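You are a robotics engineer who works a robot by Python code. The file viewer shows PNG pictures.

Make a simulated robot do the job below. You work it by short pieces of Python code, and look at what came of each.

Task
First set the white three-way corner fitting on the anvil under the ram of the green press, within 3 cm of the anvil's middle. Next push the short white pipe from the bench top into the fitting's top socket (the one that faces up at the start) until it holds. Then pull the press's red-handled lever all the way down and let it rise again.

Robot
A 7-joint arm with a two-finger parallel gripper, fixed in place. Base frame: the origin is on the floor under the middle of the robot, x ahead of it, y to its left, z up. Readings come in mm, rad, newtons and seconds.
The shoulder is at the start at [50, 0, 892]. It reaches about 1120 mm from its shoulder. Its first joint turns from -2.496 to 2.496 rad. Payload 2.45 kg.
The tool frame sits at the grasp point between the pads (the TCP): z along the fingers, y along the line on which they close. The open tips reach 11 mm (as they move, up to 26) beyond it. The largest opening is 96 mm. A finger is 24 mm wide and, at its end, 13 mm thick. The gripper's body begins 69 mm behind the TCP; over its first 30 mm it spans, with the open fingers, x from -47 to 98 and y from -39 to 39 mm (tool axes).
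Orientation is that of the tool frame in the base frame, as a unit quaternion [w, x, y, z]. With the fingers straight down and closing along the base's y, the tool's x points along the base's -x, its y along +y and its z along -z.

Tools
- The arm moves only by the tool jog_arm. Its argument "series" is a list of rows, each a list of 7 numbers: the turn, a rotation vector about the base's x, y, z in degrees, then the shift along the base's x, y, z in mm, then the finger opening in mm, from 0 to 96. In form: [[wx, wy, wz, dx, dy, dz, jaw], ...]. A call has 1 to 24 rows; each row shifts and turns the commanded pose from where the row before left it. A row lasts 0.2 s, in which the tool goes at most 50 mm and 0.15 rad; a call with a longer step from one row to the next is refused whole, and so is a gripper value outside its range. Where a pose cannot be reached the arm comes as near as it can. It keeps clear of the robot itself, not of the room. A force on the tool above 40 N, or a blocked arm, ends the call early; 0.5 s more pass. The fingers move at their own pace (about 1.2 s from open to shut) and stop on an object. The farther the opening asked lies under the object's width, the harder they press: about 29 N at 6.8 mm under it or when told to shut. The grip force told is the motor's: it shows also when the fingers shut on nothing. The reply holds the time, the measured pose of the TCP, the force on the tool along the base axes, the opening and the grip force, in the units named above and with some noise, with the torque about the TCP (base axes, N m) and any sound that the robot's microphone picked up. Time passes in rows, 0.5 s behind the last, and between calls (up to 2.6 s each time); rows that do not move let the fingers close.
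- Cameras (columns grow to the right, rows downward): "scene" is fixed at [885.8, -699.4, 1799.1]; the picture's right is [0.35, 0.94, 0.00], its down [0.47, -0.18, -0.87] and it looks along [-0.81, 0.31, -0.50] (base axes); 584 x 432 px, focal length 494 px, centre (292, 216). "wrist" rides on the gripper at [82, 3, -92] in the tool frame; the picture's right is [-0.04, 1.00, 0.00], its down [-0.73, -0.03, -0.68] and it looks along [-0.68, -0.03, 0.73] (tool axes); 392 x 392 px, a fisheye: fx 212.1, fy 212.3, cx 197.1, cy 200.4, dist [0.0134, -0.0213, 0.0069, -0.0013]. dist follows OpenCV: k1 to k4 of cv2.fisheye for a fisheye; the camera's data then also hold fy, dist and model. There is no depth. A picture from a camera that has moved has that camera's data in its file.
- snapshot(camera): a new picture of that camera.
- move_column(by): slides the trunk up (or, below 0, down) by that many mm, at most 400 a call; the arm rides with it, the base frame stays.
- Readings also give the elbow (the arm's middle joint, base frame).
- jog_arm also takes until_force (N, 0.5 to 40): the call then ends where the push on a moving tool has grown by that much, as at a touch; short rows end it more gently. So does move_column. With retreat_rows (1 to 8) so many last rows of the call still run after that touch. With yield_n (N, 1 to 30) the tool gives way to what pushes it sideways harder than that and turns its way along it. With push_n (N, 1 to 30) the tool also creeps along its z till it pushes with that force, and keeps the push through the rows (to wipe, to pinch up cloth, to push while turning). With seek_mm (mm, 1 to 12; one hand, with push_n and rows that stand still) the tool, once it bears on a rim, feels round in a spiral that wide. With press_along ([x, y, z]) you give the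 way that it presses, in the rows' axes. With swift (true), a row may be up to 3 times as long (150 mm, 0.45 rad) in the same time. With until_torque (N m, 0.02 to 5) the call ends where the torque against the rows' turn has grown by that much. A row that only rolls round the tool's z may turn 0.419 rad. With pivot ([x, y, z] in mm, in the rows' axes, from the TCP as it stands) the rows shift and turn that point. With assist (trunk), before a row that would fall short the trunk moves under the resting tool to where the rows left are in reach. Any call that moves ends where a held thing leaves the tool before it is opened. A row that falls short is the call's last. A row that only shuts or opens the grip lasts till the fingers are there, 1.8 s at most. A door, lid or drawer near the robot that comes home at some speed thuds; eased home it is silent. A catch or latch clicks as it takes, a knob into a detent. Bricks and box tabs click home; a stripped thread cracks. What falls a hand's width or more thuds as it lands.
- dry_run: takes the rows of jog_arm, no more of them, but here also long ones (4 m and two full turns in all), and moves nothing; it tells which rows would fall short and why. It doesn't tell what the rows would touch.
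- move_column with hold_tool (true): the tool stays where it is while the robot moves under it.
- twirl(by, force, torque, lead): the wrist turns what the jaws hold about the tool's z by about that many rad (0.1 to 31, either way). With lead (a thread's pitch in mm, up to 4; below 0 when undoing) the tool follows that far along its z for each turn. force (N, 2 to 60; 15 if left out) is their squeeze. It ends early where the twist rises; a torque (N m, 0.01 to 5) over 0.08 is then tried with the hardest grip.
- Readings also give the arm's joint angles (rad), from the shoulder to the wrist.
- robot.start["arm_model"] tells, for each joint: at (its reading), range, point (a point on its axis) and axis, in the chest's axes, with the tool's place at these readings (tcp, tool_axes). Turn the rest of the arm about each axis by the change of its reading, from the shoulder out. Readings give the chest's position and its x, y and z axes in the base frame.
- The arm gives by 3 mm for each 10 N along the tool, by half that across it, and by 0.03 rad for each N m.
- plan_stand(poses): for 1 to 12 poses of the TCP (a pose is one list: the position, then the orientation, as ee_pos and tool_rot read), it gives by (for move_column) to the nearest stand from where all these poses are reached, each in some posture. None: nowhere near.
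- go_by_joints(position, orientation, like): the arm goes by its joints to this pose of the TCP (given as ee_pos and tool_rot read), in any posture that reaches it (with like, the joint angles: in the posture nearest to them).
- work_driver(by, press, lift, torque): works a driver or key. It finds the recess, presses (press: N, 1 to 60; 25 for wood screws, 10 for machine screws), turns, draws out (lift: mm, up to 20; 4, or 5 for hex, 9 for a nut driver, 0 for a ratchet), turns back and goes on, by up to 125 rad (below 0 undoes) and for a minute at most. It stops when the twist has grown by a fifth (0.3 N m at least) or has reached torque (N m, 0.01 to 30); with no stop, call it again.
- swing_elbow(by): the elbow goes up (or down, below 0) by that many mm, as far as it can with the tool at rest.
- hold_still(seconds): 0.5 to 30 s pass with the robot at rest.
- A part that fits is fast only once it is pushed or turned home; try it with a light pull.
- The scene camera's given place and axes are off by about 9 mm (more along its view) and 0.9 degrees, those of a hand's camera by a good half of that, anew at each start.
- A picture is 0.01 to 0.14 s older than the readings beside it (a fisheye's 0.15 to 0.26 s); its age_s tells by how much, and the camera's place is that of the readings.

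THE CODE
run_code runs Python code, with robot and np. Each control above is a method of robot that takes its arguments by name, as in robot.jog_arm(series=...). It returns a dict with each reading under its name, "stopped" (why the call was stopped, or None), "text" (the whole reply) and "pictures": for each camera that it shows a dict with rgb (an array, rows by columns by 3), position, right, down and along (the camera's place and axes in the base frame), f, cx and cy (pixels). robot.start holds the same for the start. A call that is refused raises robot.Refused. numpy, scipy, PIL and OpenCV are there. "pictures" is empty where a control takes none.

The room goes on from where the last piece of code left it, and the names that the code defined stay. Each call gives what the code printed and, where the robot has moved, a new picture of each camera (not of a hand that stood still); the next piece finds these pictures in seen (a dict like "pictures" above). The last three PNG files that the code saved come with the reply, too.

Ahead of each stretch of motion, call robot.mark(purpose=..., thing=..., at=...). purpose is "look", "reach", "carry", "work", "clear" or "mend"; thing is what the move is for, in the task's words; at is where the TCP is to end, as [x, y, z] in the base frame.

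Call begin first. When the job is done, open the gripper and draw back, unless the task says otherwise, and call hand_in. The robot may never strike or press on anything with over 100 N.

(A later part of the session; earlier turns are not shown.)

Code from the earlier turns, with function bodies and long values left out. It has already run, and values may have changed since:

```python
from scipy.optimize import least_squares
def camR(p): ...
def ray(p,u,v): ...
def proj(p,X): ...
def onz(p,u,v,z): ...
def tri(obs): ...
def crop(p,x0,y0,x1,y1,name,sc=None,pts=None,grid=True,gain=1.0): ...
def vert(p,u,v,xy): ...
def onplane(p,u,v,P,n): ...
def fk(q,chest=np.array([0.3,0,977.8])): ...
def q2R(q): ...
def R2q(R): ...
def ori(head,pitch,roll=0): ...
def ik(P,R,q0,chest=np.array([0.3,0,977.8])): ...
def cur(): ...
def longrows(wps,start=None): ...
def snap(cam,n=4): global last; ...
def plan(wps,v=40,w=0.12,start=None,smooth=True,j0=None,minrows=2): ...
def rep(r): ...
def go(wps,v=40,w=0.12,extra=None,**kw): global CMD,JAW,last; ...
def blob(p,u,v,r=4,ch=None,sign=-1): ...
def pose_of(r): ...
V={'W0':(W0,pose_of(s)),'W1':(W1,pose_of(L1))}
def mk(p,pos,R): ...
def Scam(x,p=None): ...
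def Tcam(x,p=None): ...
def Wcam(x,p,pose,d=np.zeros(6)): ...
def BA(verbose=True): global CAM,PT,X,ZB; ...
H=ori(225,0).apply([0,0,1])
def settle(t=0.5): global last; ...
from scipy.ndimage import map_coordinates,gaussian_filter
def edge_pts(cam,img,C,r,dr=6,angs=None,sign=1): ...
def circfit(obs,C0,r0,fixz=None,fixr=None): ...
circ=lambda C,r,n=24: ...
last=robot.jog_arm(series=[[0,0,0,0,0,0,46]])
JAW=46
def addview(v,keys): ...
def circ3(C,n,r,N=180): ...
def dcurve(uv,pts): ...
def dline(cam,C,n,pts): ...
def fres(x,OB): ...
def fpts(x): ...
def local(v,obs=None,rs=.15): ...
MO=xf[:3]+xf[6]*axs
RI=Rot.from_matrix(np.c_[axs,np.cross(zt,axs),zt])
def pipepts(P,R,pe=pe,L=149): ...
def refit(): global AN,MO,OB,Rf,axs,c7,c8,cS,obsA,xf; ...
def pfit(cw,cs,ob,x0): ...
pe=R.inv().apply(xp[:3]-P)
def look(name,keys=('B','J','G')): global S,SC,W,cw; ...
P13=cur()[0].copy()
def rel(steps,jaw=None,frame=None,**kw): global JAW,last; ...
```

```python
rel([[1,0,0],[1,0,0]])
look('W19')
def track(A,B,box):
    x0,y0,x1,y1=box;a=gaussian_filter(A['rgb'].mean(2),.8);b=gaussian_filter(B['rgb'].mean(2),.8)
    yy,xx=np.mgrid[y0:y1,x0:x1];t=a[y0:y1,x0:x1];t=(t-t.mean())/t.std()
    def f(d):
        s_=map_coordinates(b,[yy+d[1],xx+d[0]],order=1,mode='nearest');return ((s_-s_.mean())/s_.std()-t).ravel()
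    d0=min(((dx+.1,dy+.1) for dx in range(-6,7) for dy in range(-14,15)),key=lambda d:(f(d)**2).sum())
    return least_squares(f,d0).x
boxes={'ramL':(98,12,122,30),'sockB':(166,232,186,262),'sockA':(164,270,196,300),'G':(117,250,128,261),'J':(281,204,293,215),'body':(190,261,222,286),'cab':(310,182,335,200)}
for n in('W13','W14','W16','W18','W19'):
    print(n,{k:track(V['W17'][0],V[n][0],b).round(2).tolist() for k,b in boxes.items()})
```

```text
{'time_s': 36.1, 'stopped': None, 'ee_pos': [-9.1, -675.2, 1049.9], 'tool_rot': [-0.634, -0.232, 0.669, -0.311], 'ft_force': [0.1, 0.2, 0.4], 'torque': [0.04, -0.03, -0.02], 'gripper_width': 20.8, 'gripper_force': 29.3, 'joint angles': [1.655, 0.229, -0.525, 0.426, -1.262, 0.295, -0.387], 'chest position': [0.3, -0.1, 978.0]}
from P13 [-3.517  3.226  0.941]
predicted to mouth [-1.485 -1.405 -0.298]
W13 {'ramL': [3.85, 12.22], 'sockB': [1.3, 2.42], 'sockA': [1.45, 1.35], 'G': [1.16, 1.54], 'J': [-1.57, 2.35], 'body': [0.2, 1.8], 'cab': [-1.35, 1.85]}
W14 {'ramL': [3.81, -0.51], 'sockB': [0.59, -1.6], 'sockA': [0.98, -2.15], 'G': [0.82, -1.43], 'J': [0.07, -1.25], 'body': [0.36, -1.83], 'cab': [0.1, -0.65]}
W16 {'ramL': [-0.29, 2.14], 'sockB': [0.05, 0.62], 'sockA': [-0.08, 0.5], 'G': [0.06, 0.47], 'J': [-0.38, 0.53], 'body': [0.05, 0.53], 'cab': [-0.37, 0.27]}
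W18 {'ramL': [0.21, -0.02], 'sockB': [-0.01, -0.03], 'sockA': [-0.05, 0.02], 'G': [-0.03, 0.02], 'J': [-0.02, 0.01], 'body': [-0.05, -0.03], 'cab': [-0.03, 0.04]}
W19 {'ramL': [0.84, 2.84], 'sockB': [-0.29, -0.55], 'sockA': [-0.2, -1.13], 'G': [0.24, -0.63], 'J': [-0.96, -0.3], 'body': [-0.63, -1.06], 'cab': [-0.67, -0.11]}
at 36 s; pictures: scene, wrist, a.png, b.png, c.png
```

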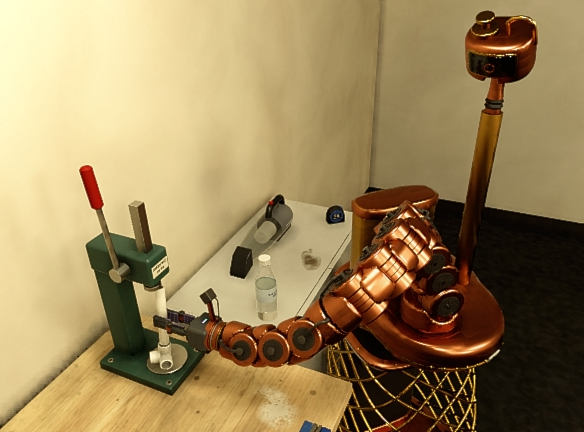

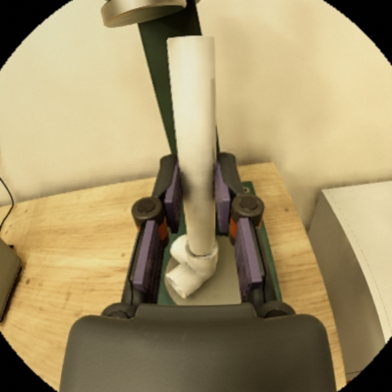

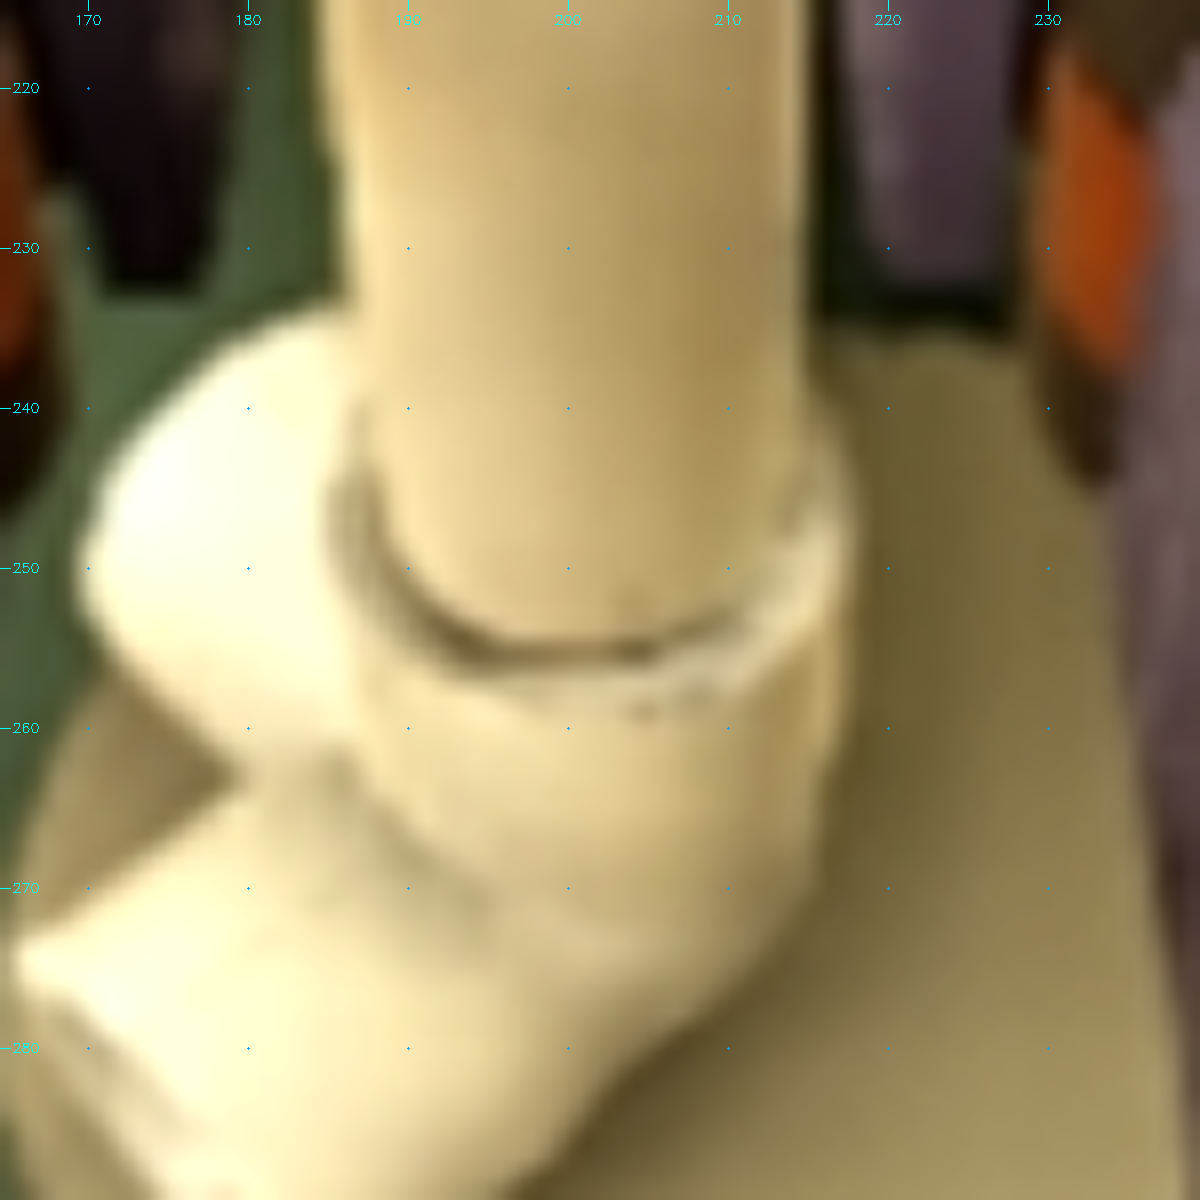

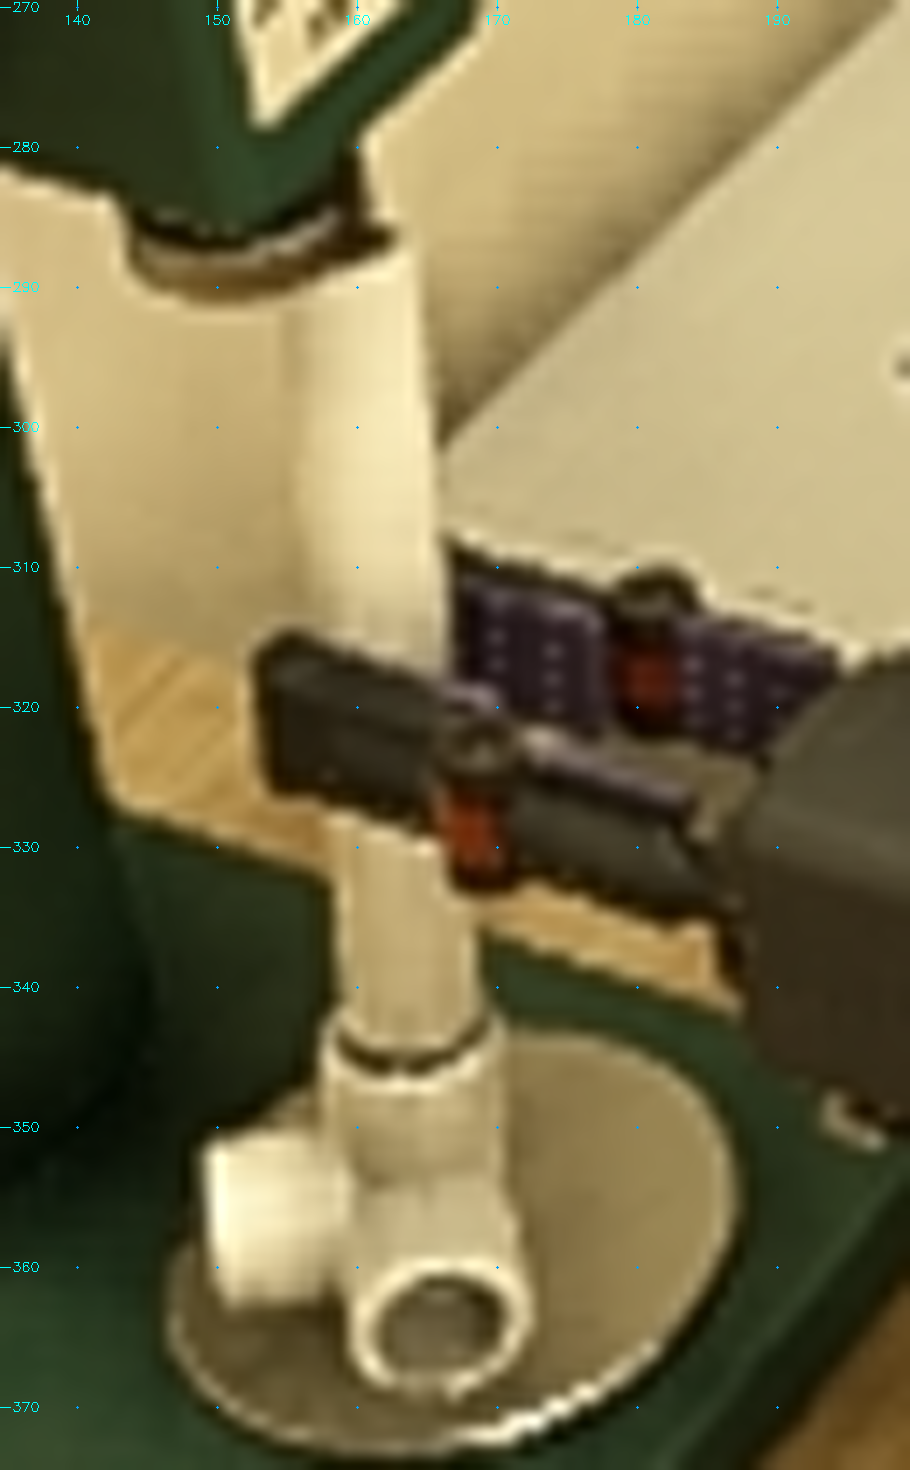

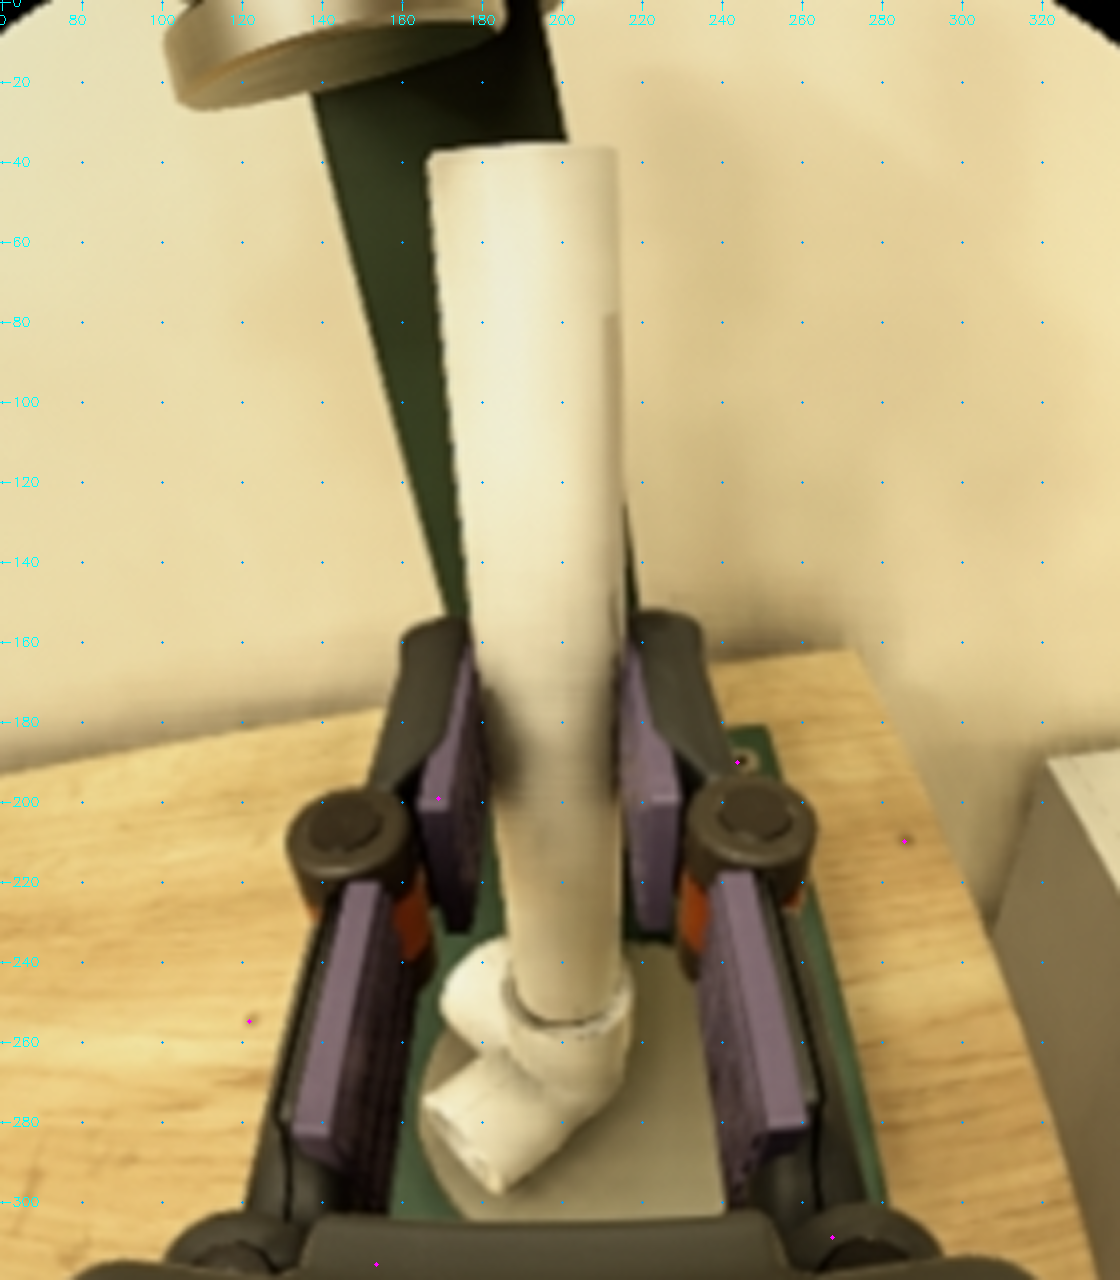

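```python
rel([[0,-0.5,0.65]])
look('W20')
for n in('W19','W20'):
    print(n,{k:track(V['W17'][0],V[n][0],b).round(2).tolist() for k,b in boxes.items()})
import os;os.remove('c.png')
```

```text
{'time_s': 36.8, 'stopped': None, 'ee_pos': [-7.7, -677.0, 1049.7], 'tool_rot': [-0.634, -0.231, 0.669, -0.311], 'ft_force': [-0.2, 0.1, -0.1], 'torque': [-0.02, 0.04, -0.02], 'gripper_width': 20.8, 'gripper_force': 29.1, 'joint angles': [1.658, 0.229, -0.525, 0.426, -1.264, 0.295, -0.387], 'chest position': [0.3, -0.1, 978.0]}
from P13 [-3.998  1.007  1.227]
predicted to mouth [-1.02   0.893 -0.636]
W19 {'ramL': [0.84, 2.84], 'sockB': [-0.29, -0.55], 'sockA': [-0.2, -1.13], 'G': [0.24, -0.63], 'J': [-0.96, -0.3], 'body': [-0.63, -1.06], 'cab': [-0.67, -0.11]}
W20 {'ramL': [1.03, 3.95], 'sockB': [0.32, 0.59], 'sockA': [0.36, 0.29], 'G': [0.54, 0.39], 'J': [-0.62, 0.54], 'body': [-0.14, 0.44], 'cab': [-0.44, 0.37]}
at 37 s; pictures: scene, wrist, a.png, b.png
```

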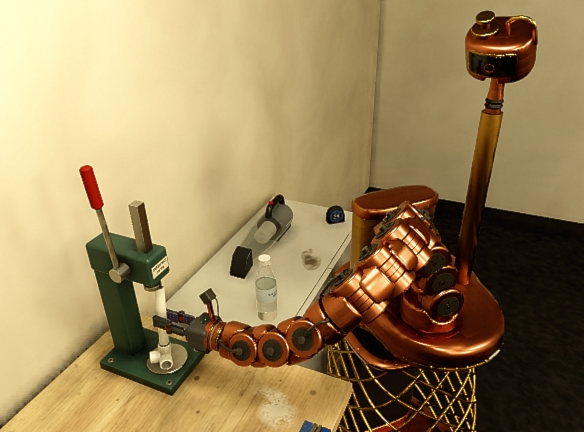

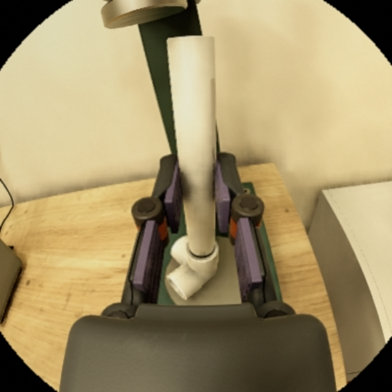

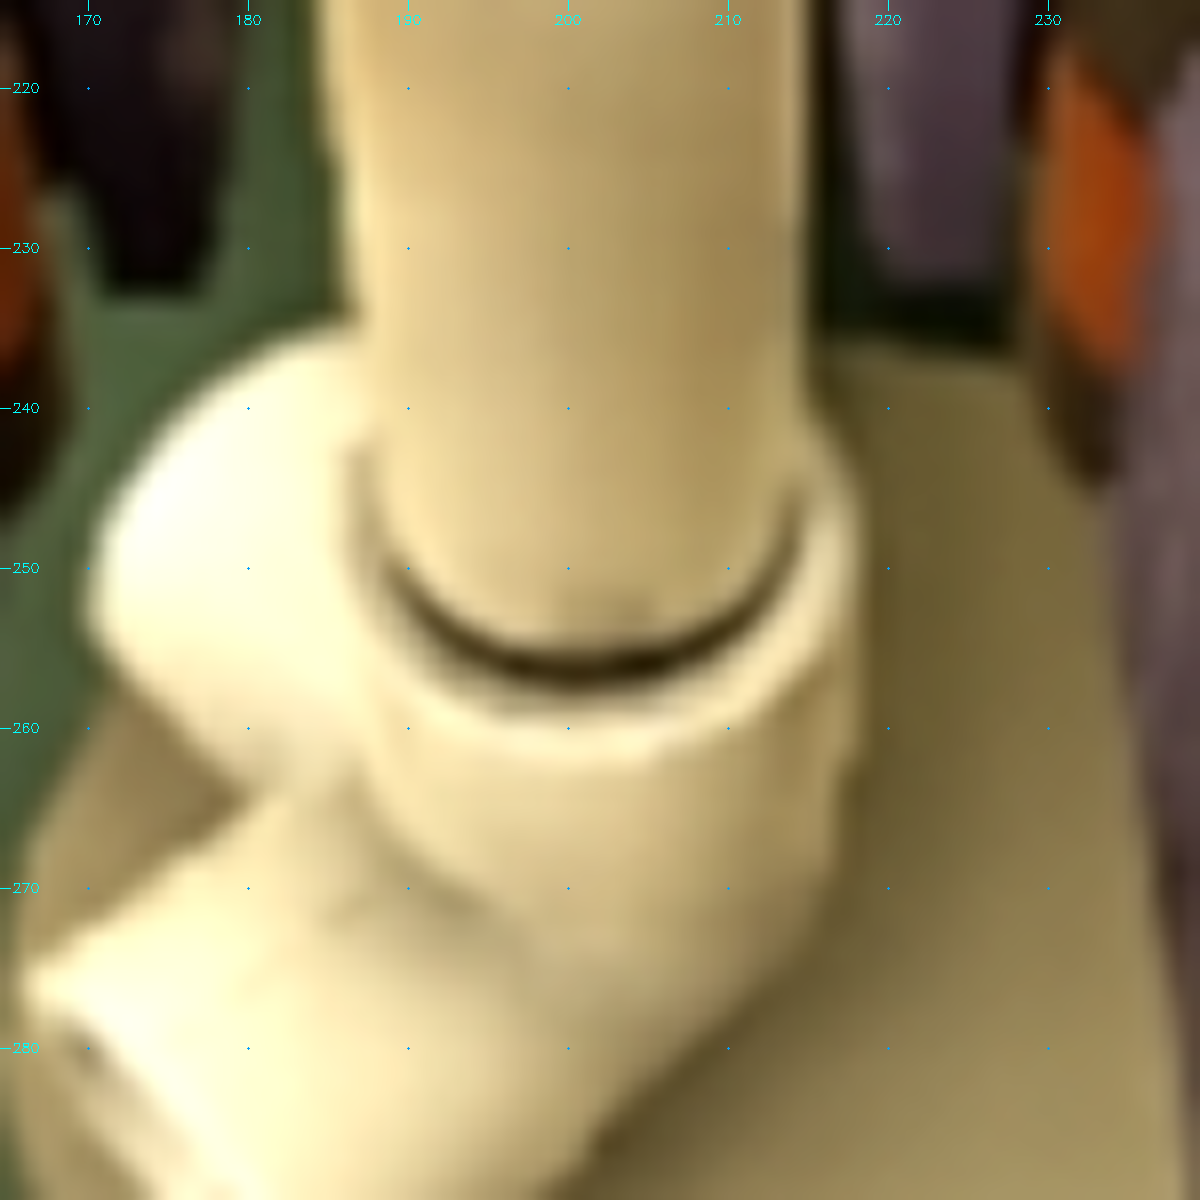

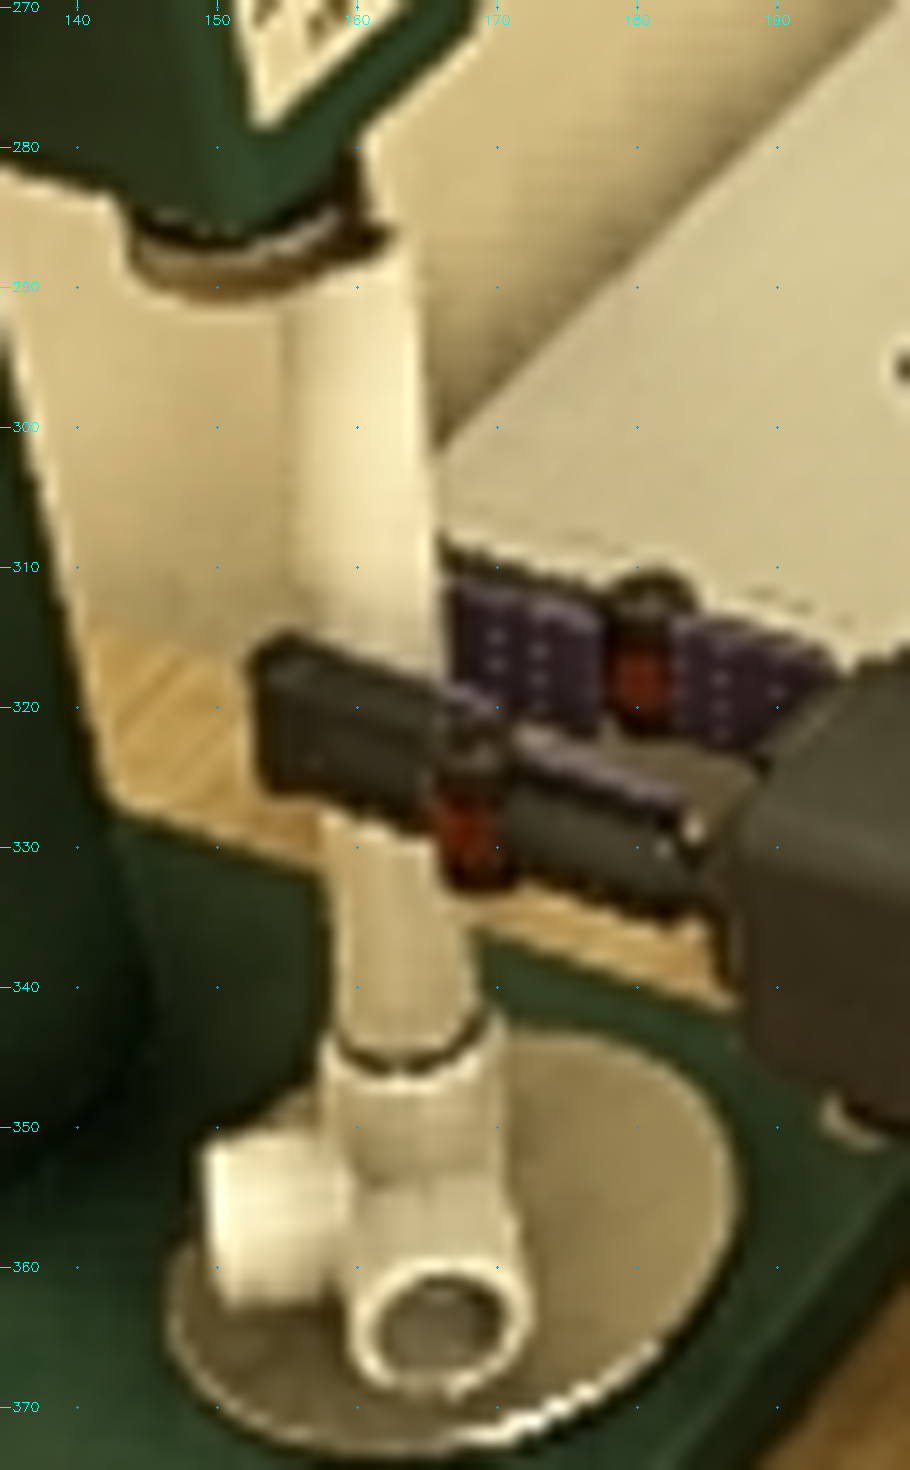

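```python
rel([[-1.5,0,-0.35]]+[[-1.5,0,0]]*7,until_force=7)
look('W21')
for n in('W21',):
    print(n,{k:track(V['W17'][0],V[n][0],b).round(2).tolist() for k,b in boxes.items()})
os.remove('c.png')
```

```text
{'time_s': 38.3, 'stopped': "stopped in row 5: the force on the tool changed by as much as was asked; the commanded pose now lies on the row's line, as far along as the tool got", 'ee_pos': [-7.8, -675.0, 1048.4], 'tool_rot': [-0.634, -0.231, 0.669, -0.312], 'ft_force': [0.4, -0.6, 1.3], 'torque': [-0.07, 0.01, -0.01], 'gripper_width': 20.8, 'gripper_force': 28.5, 'joint angles': [1.656, 0.23, -0.525, 0.424, -1.262, 0.298, -0.386], 'chest position': [0.3, -0.1, 977.9]}
["stopped in row 5: the force on the tool changed by as much as was asked; the commanded pose now lies on the row's line, as far along as the tool got"]
from P13 [-5.109  2.643 -0.11 ]
predicted to mouth [ 0.082 -0.621  0.676]
W21 {'ramL': [2.85, -0.35], 'sockB': [0.61, -1.21], 'sockA': [1.12, -1.52], 'G': [0.75, -0.92], 'J': [0.2, -0.86], 'body': [0.61, -1.43], 'cab': [0.18, -0.52]}
at 38 s; pictures: scene, wrist, a.png, b.png
```

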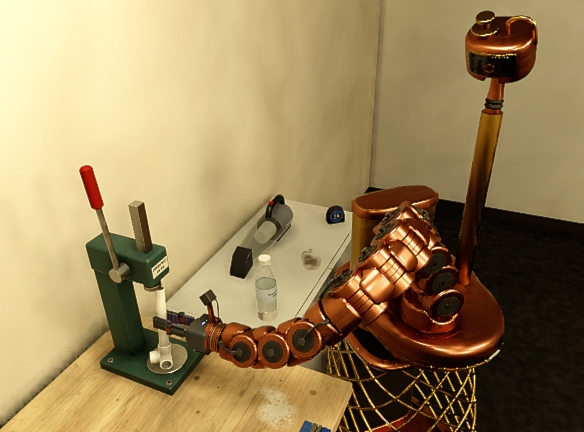

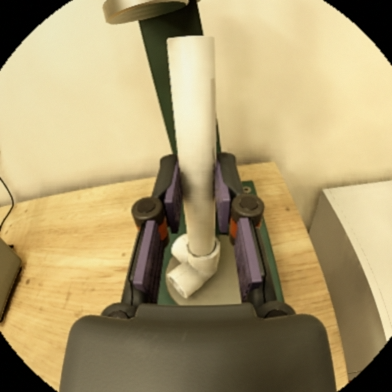

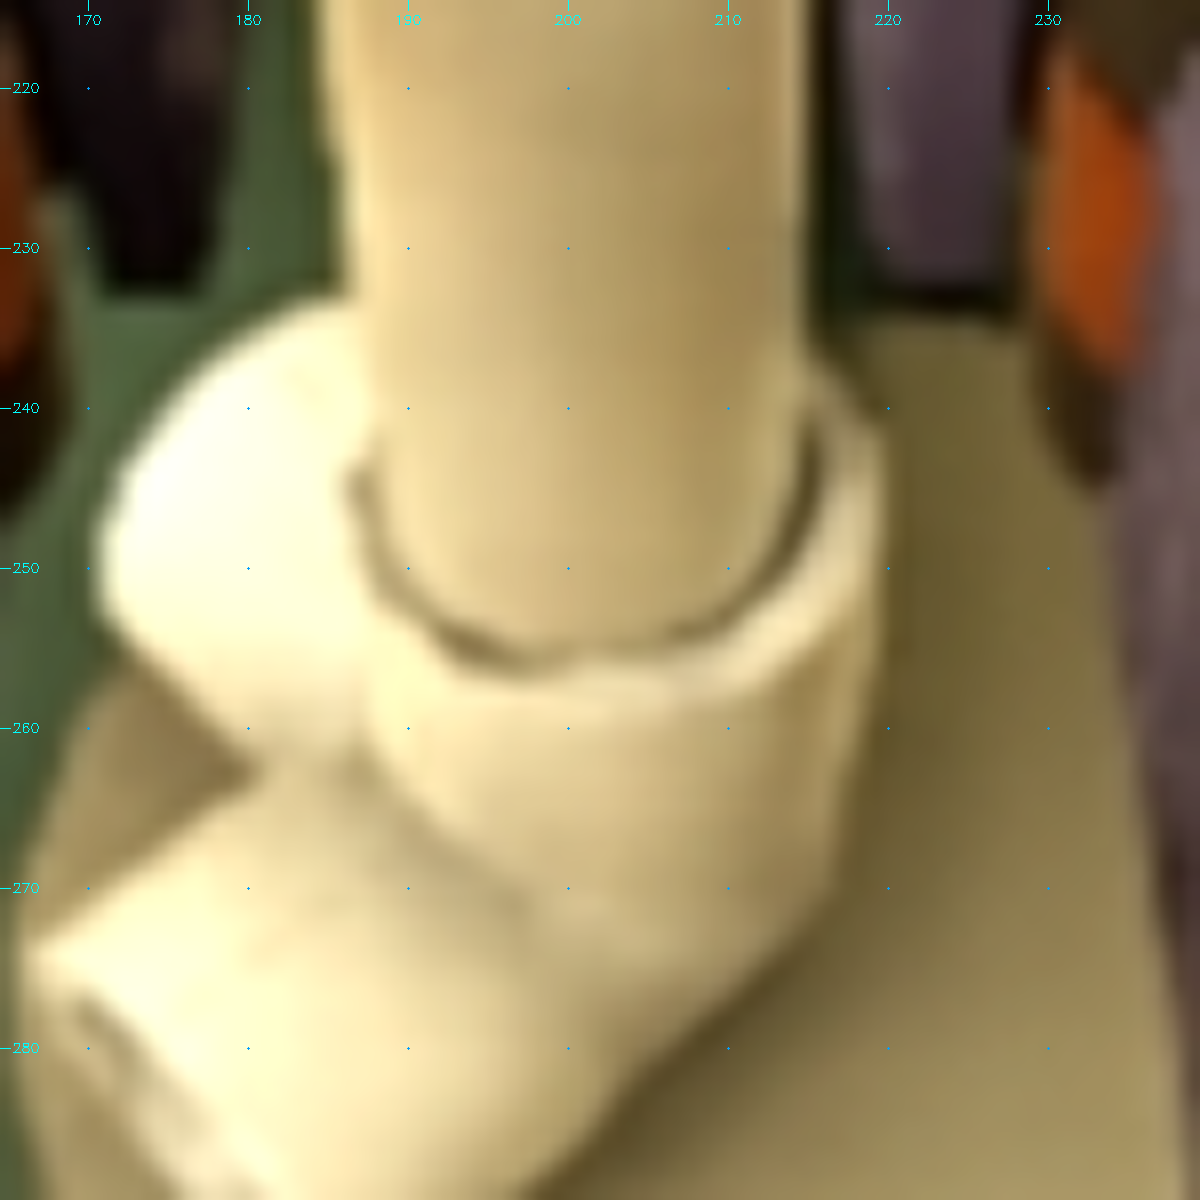

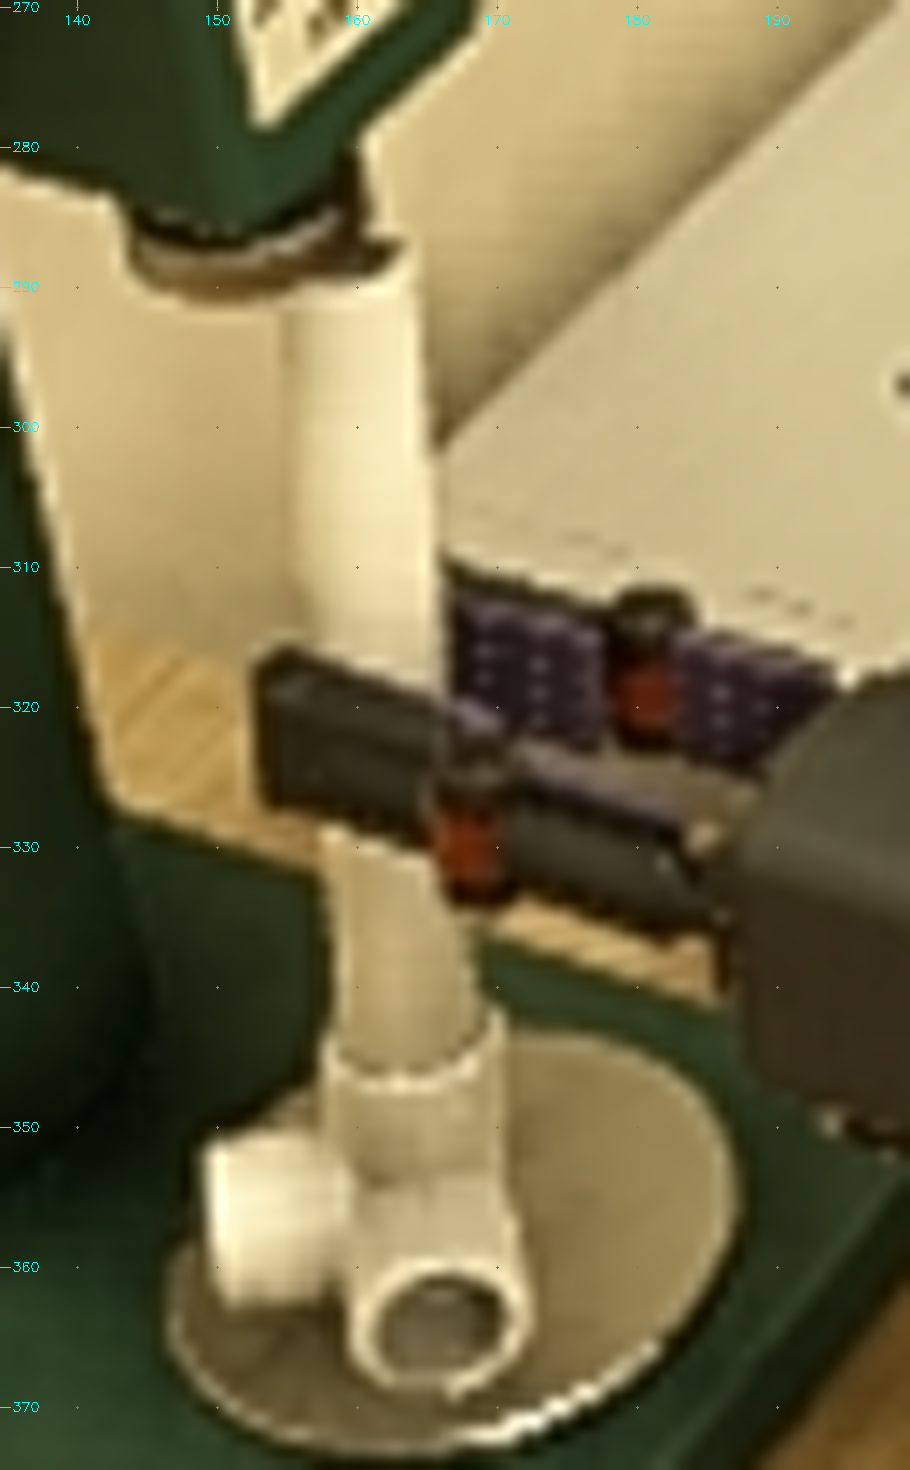

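```python
def relp(steps,**kw):
    global last
    piv=cur()[1].apply(pe)
    last=robot.jog_arm(series=[[*map(float,s_[0]*H),*map(float,RI.apply(s_[1:])),JAW] for s_ in steps],pivot=[float(a) for a in piv],**kw);rep(last)
    P,R=cur();print('end rel. mouth',RI.inv().apply(P+R.apply(pe)-MO),'turn',RI.inv().apply(np.degrees((R*RI.inv()).as_rotvec())))
robot.mark(purpose='work',thing='short white pipe into the top socket',at=(P13+RI.apply([-24,0,0])).round().tolist())
relp([[-1,2.5,0.3,0],[-2.3,0.3,0.8,0.1],[-1.7,0,0.6,0]])
look('W22')
for n in('W22',):
    print(n,{k:track(V['W17'][0],V[n][0],b).round(2).tolist() for k,b in boxes.items()})
```

```text
{'time_s': 39.2, 'stopped': None, 'ee_pos': [-4.4, -680.5, 1050.4], 'tool_rot': [-0.645, -0.26, 0.661, -0.282], 'ft_force': [-0.7, 0.9, -0.8], 'torque': [0.0, 0.02, 0.02], 'gripper_width': 20.8, 'gripper_force': 28.6, 'joint angles': [1.644, 0.232, -0.503, 0.421, -1.283, 0.304, -0.49], 'chest position': [0.3, -0.2, 978.0]}
end rel. mouth [1.31  0.546 0.303] turn [ 0.029 -0.168 -5.082]
predicted to mouth [-1.258 -0.66  -0.298]
W22 {'ramL': [6.29, -14.12], 'sockB': [-2.66, -0.8], 'sockA': [-2.94, -1.37], 'G': [-6.24, -4.32], 'J': [-6.0, 4.6], 'body': [-2.55, -0.9], 'cab': [-8.32, 7.35]}
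at 39 s; pictures: scene, wrist, a.png, b.png, c.png
```

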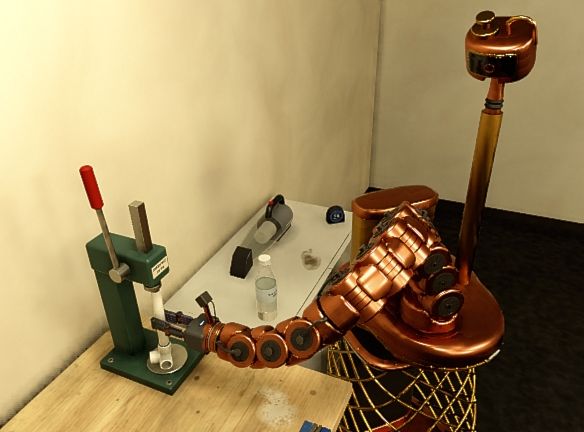

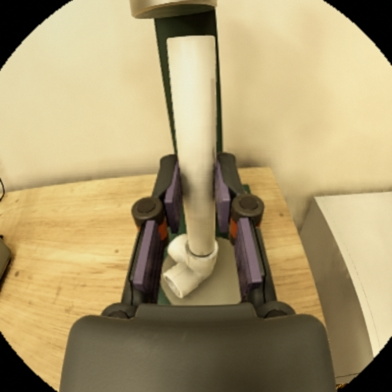

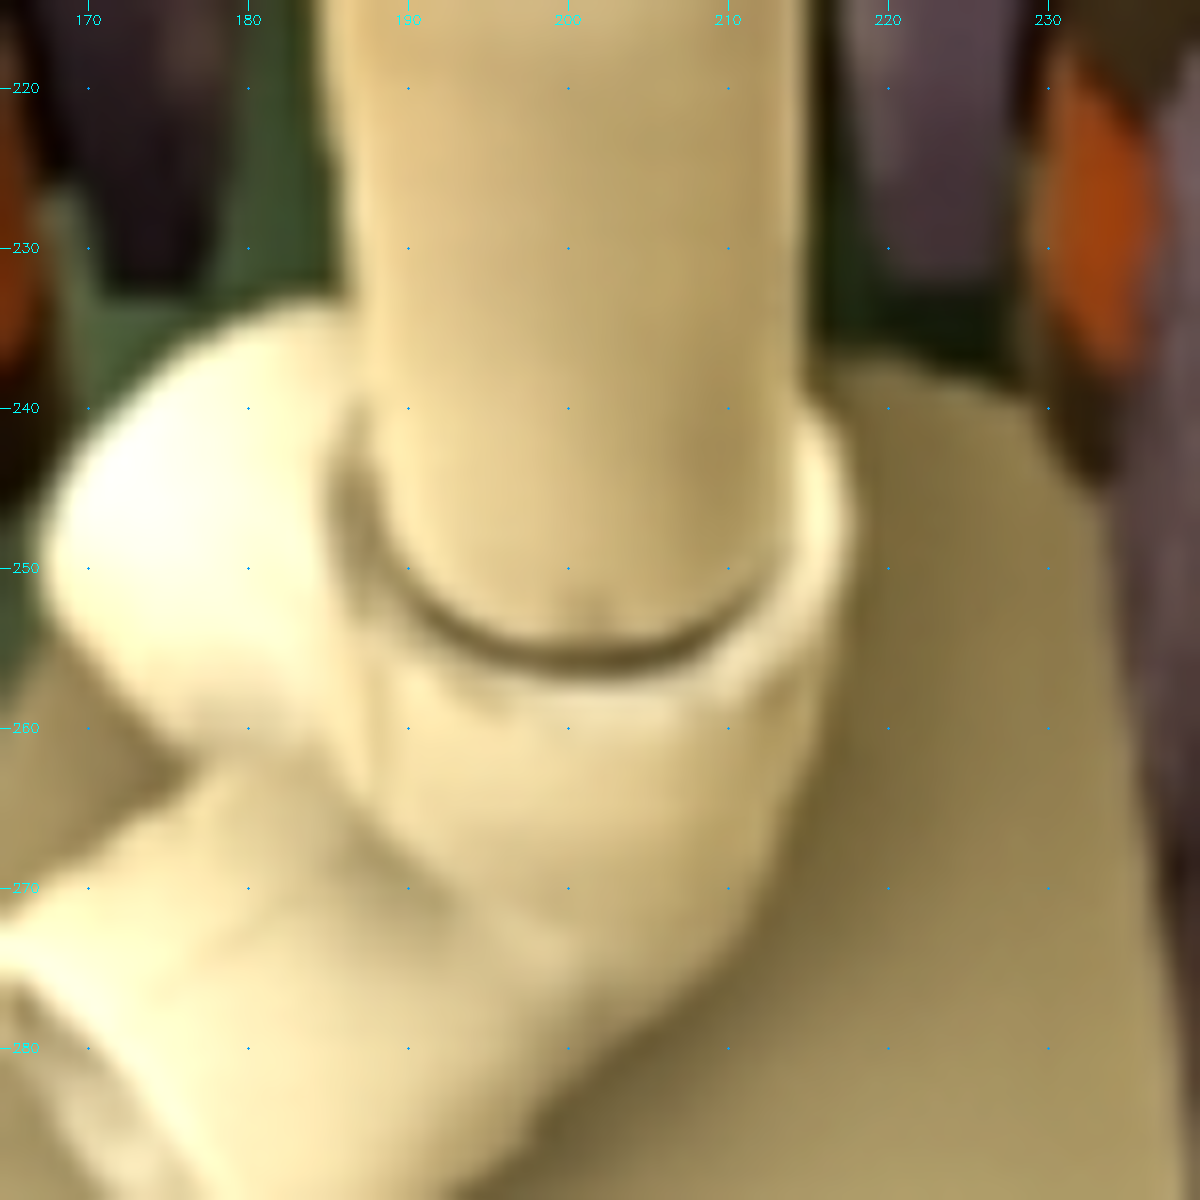

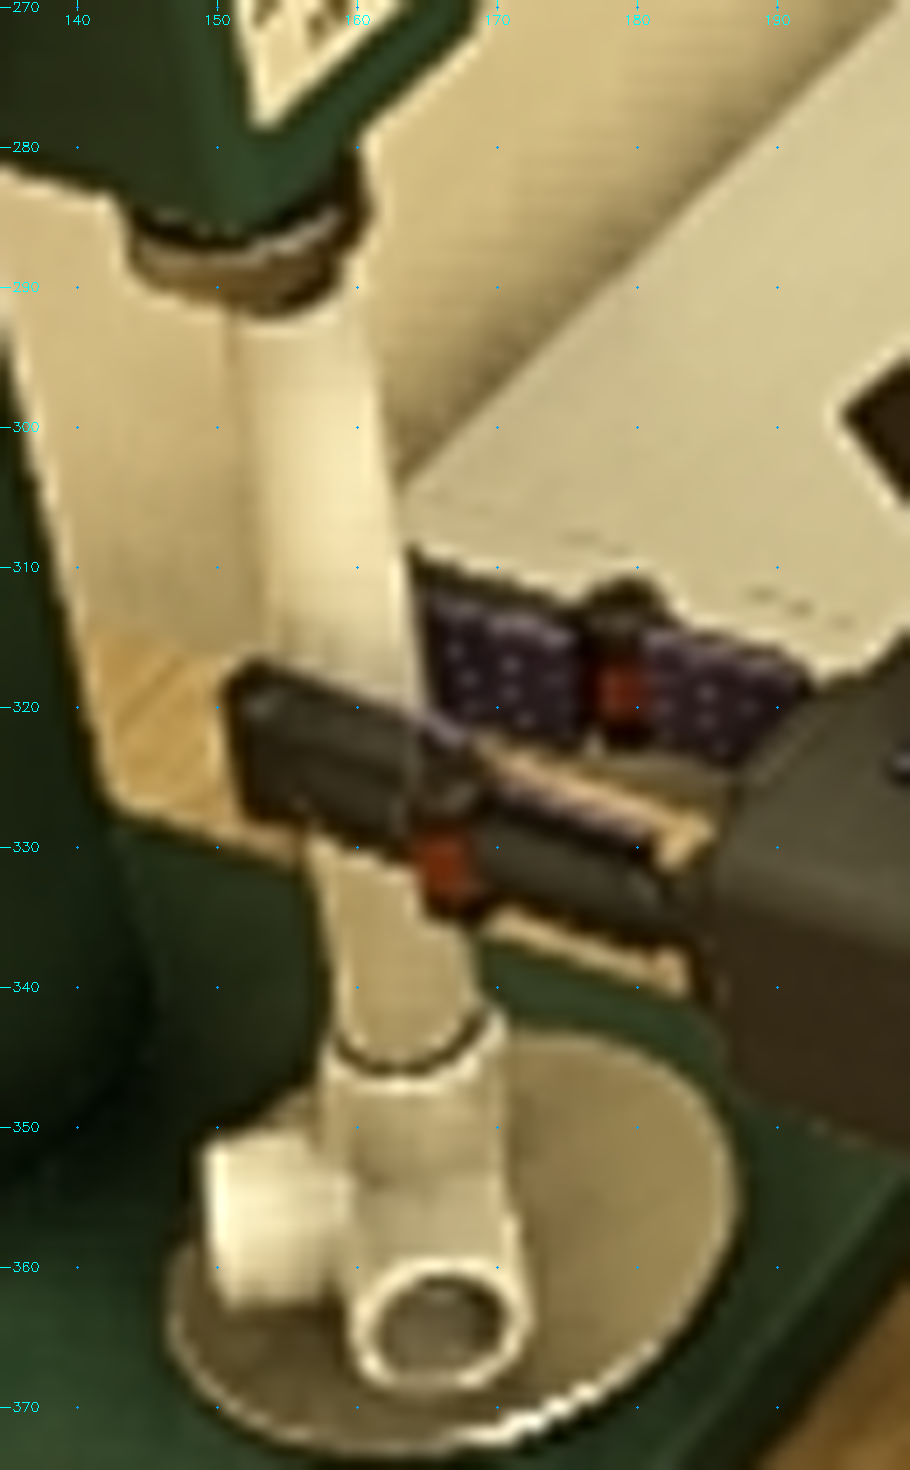

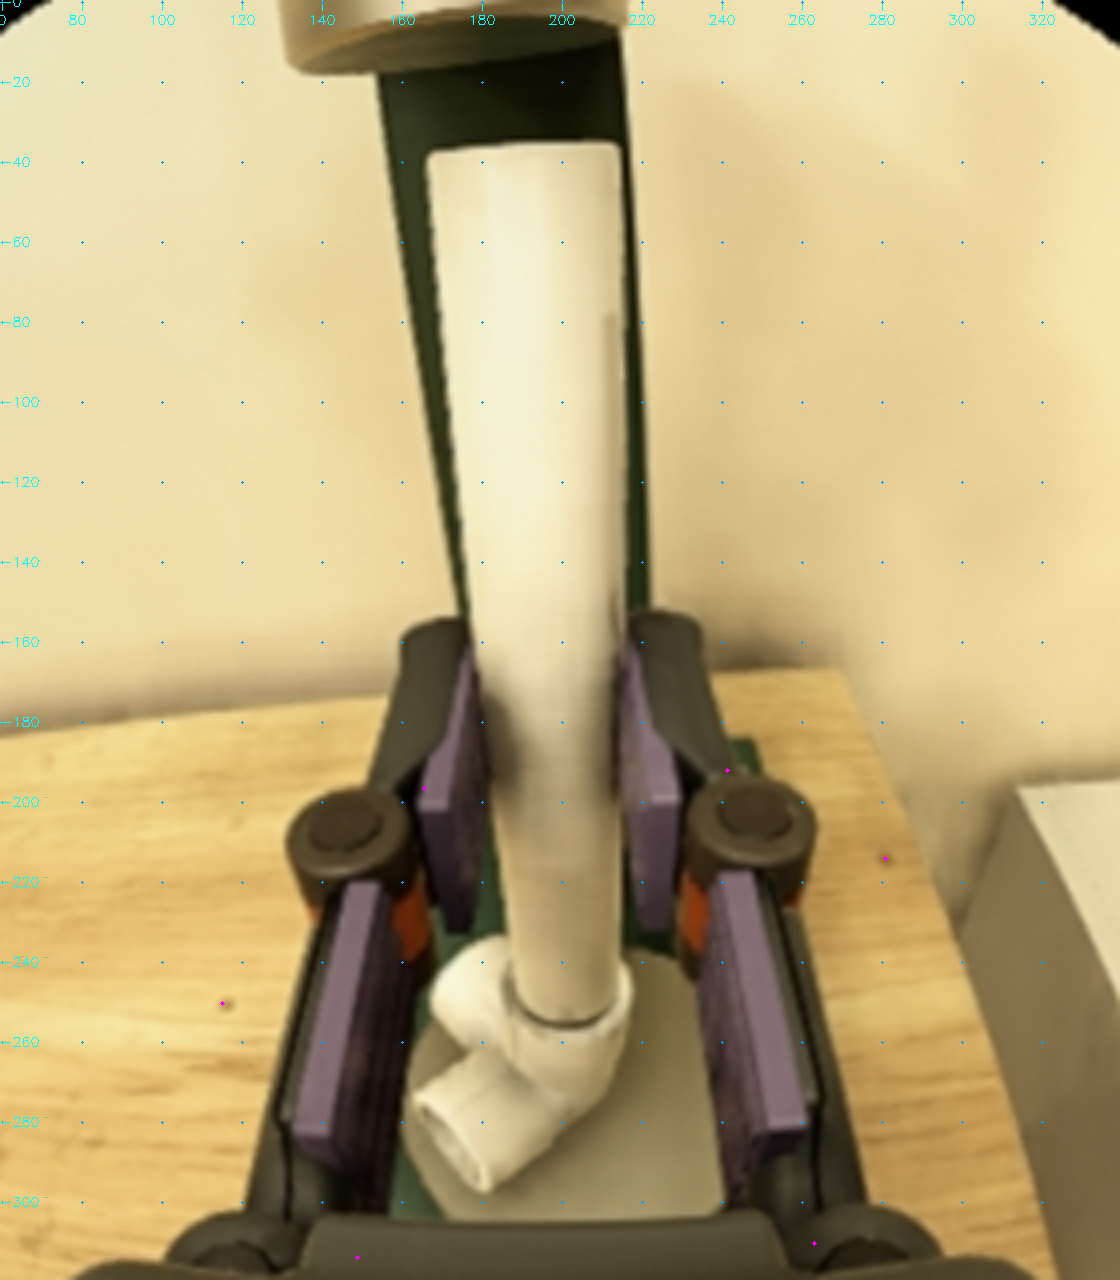

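```python
relp([[0,-1.5,0.2,0.1]]+[[0,-1.5,0,0]]*5,until_force=4)
look('W23');os.remove('c.png')
```

```text
{'time_s': 40.8, 'stopped': None, 'ee_pos': [-4.9, -679.6, 1041.7], 'tool_rot': [-0.645, -0.26, 0.661, -0.282], 'ft_force': [0.3, 0.6, 0.0], 'torque': [0.04, 0.03, -0.01], 'gripper_width': 20.8, 'gripper_force': 29.0, 'joint angles': [1.649, 0.239, -0.508, 0.419, -1.283, 0.307, -0.478], 'chest position': [0.3, -0.2, 978.0]}
end rel. mouth [-7.198  2.622  0.072] turn [ 0.029 -0.168 -5.082]
predicted to mouth [ 7.401 -1.974 -0.092]
at 41 s; pictures: scene, wrist, a.png, b.png
```

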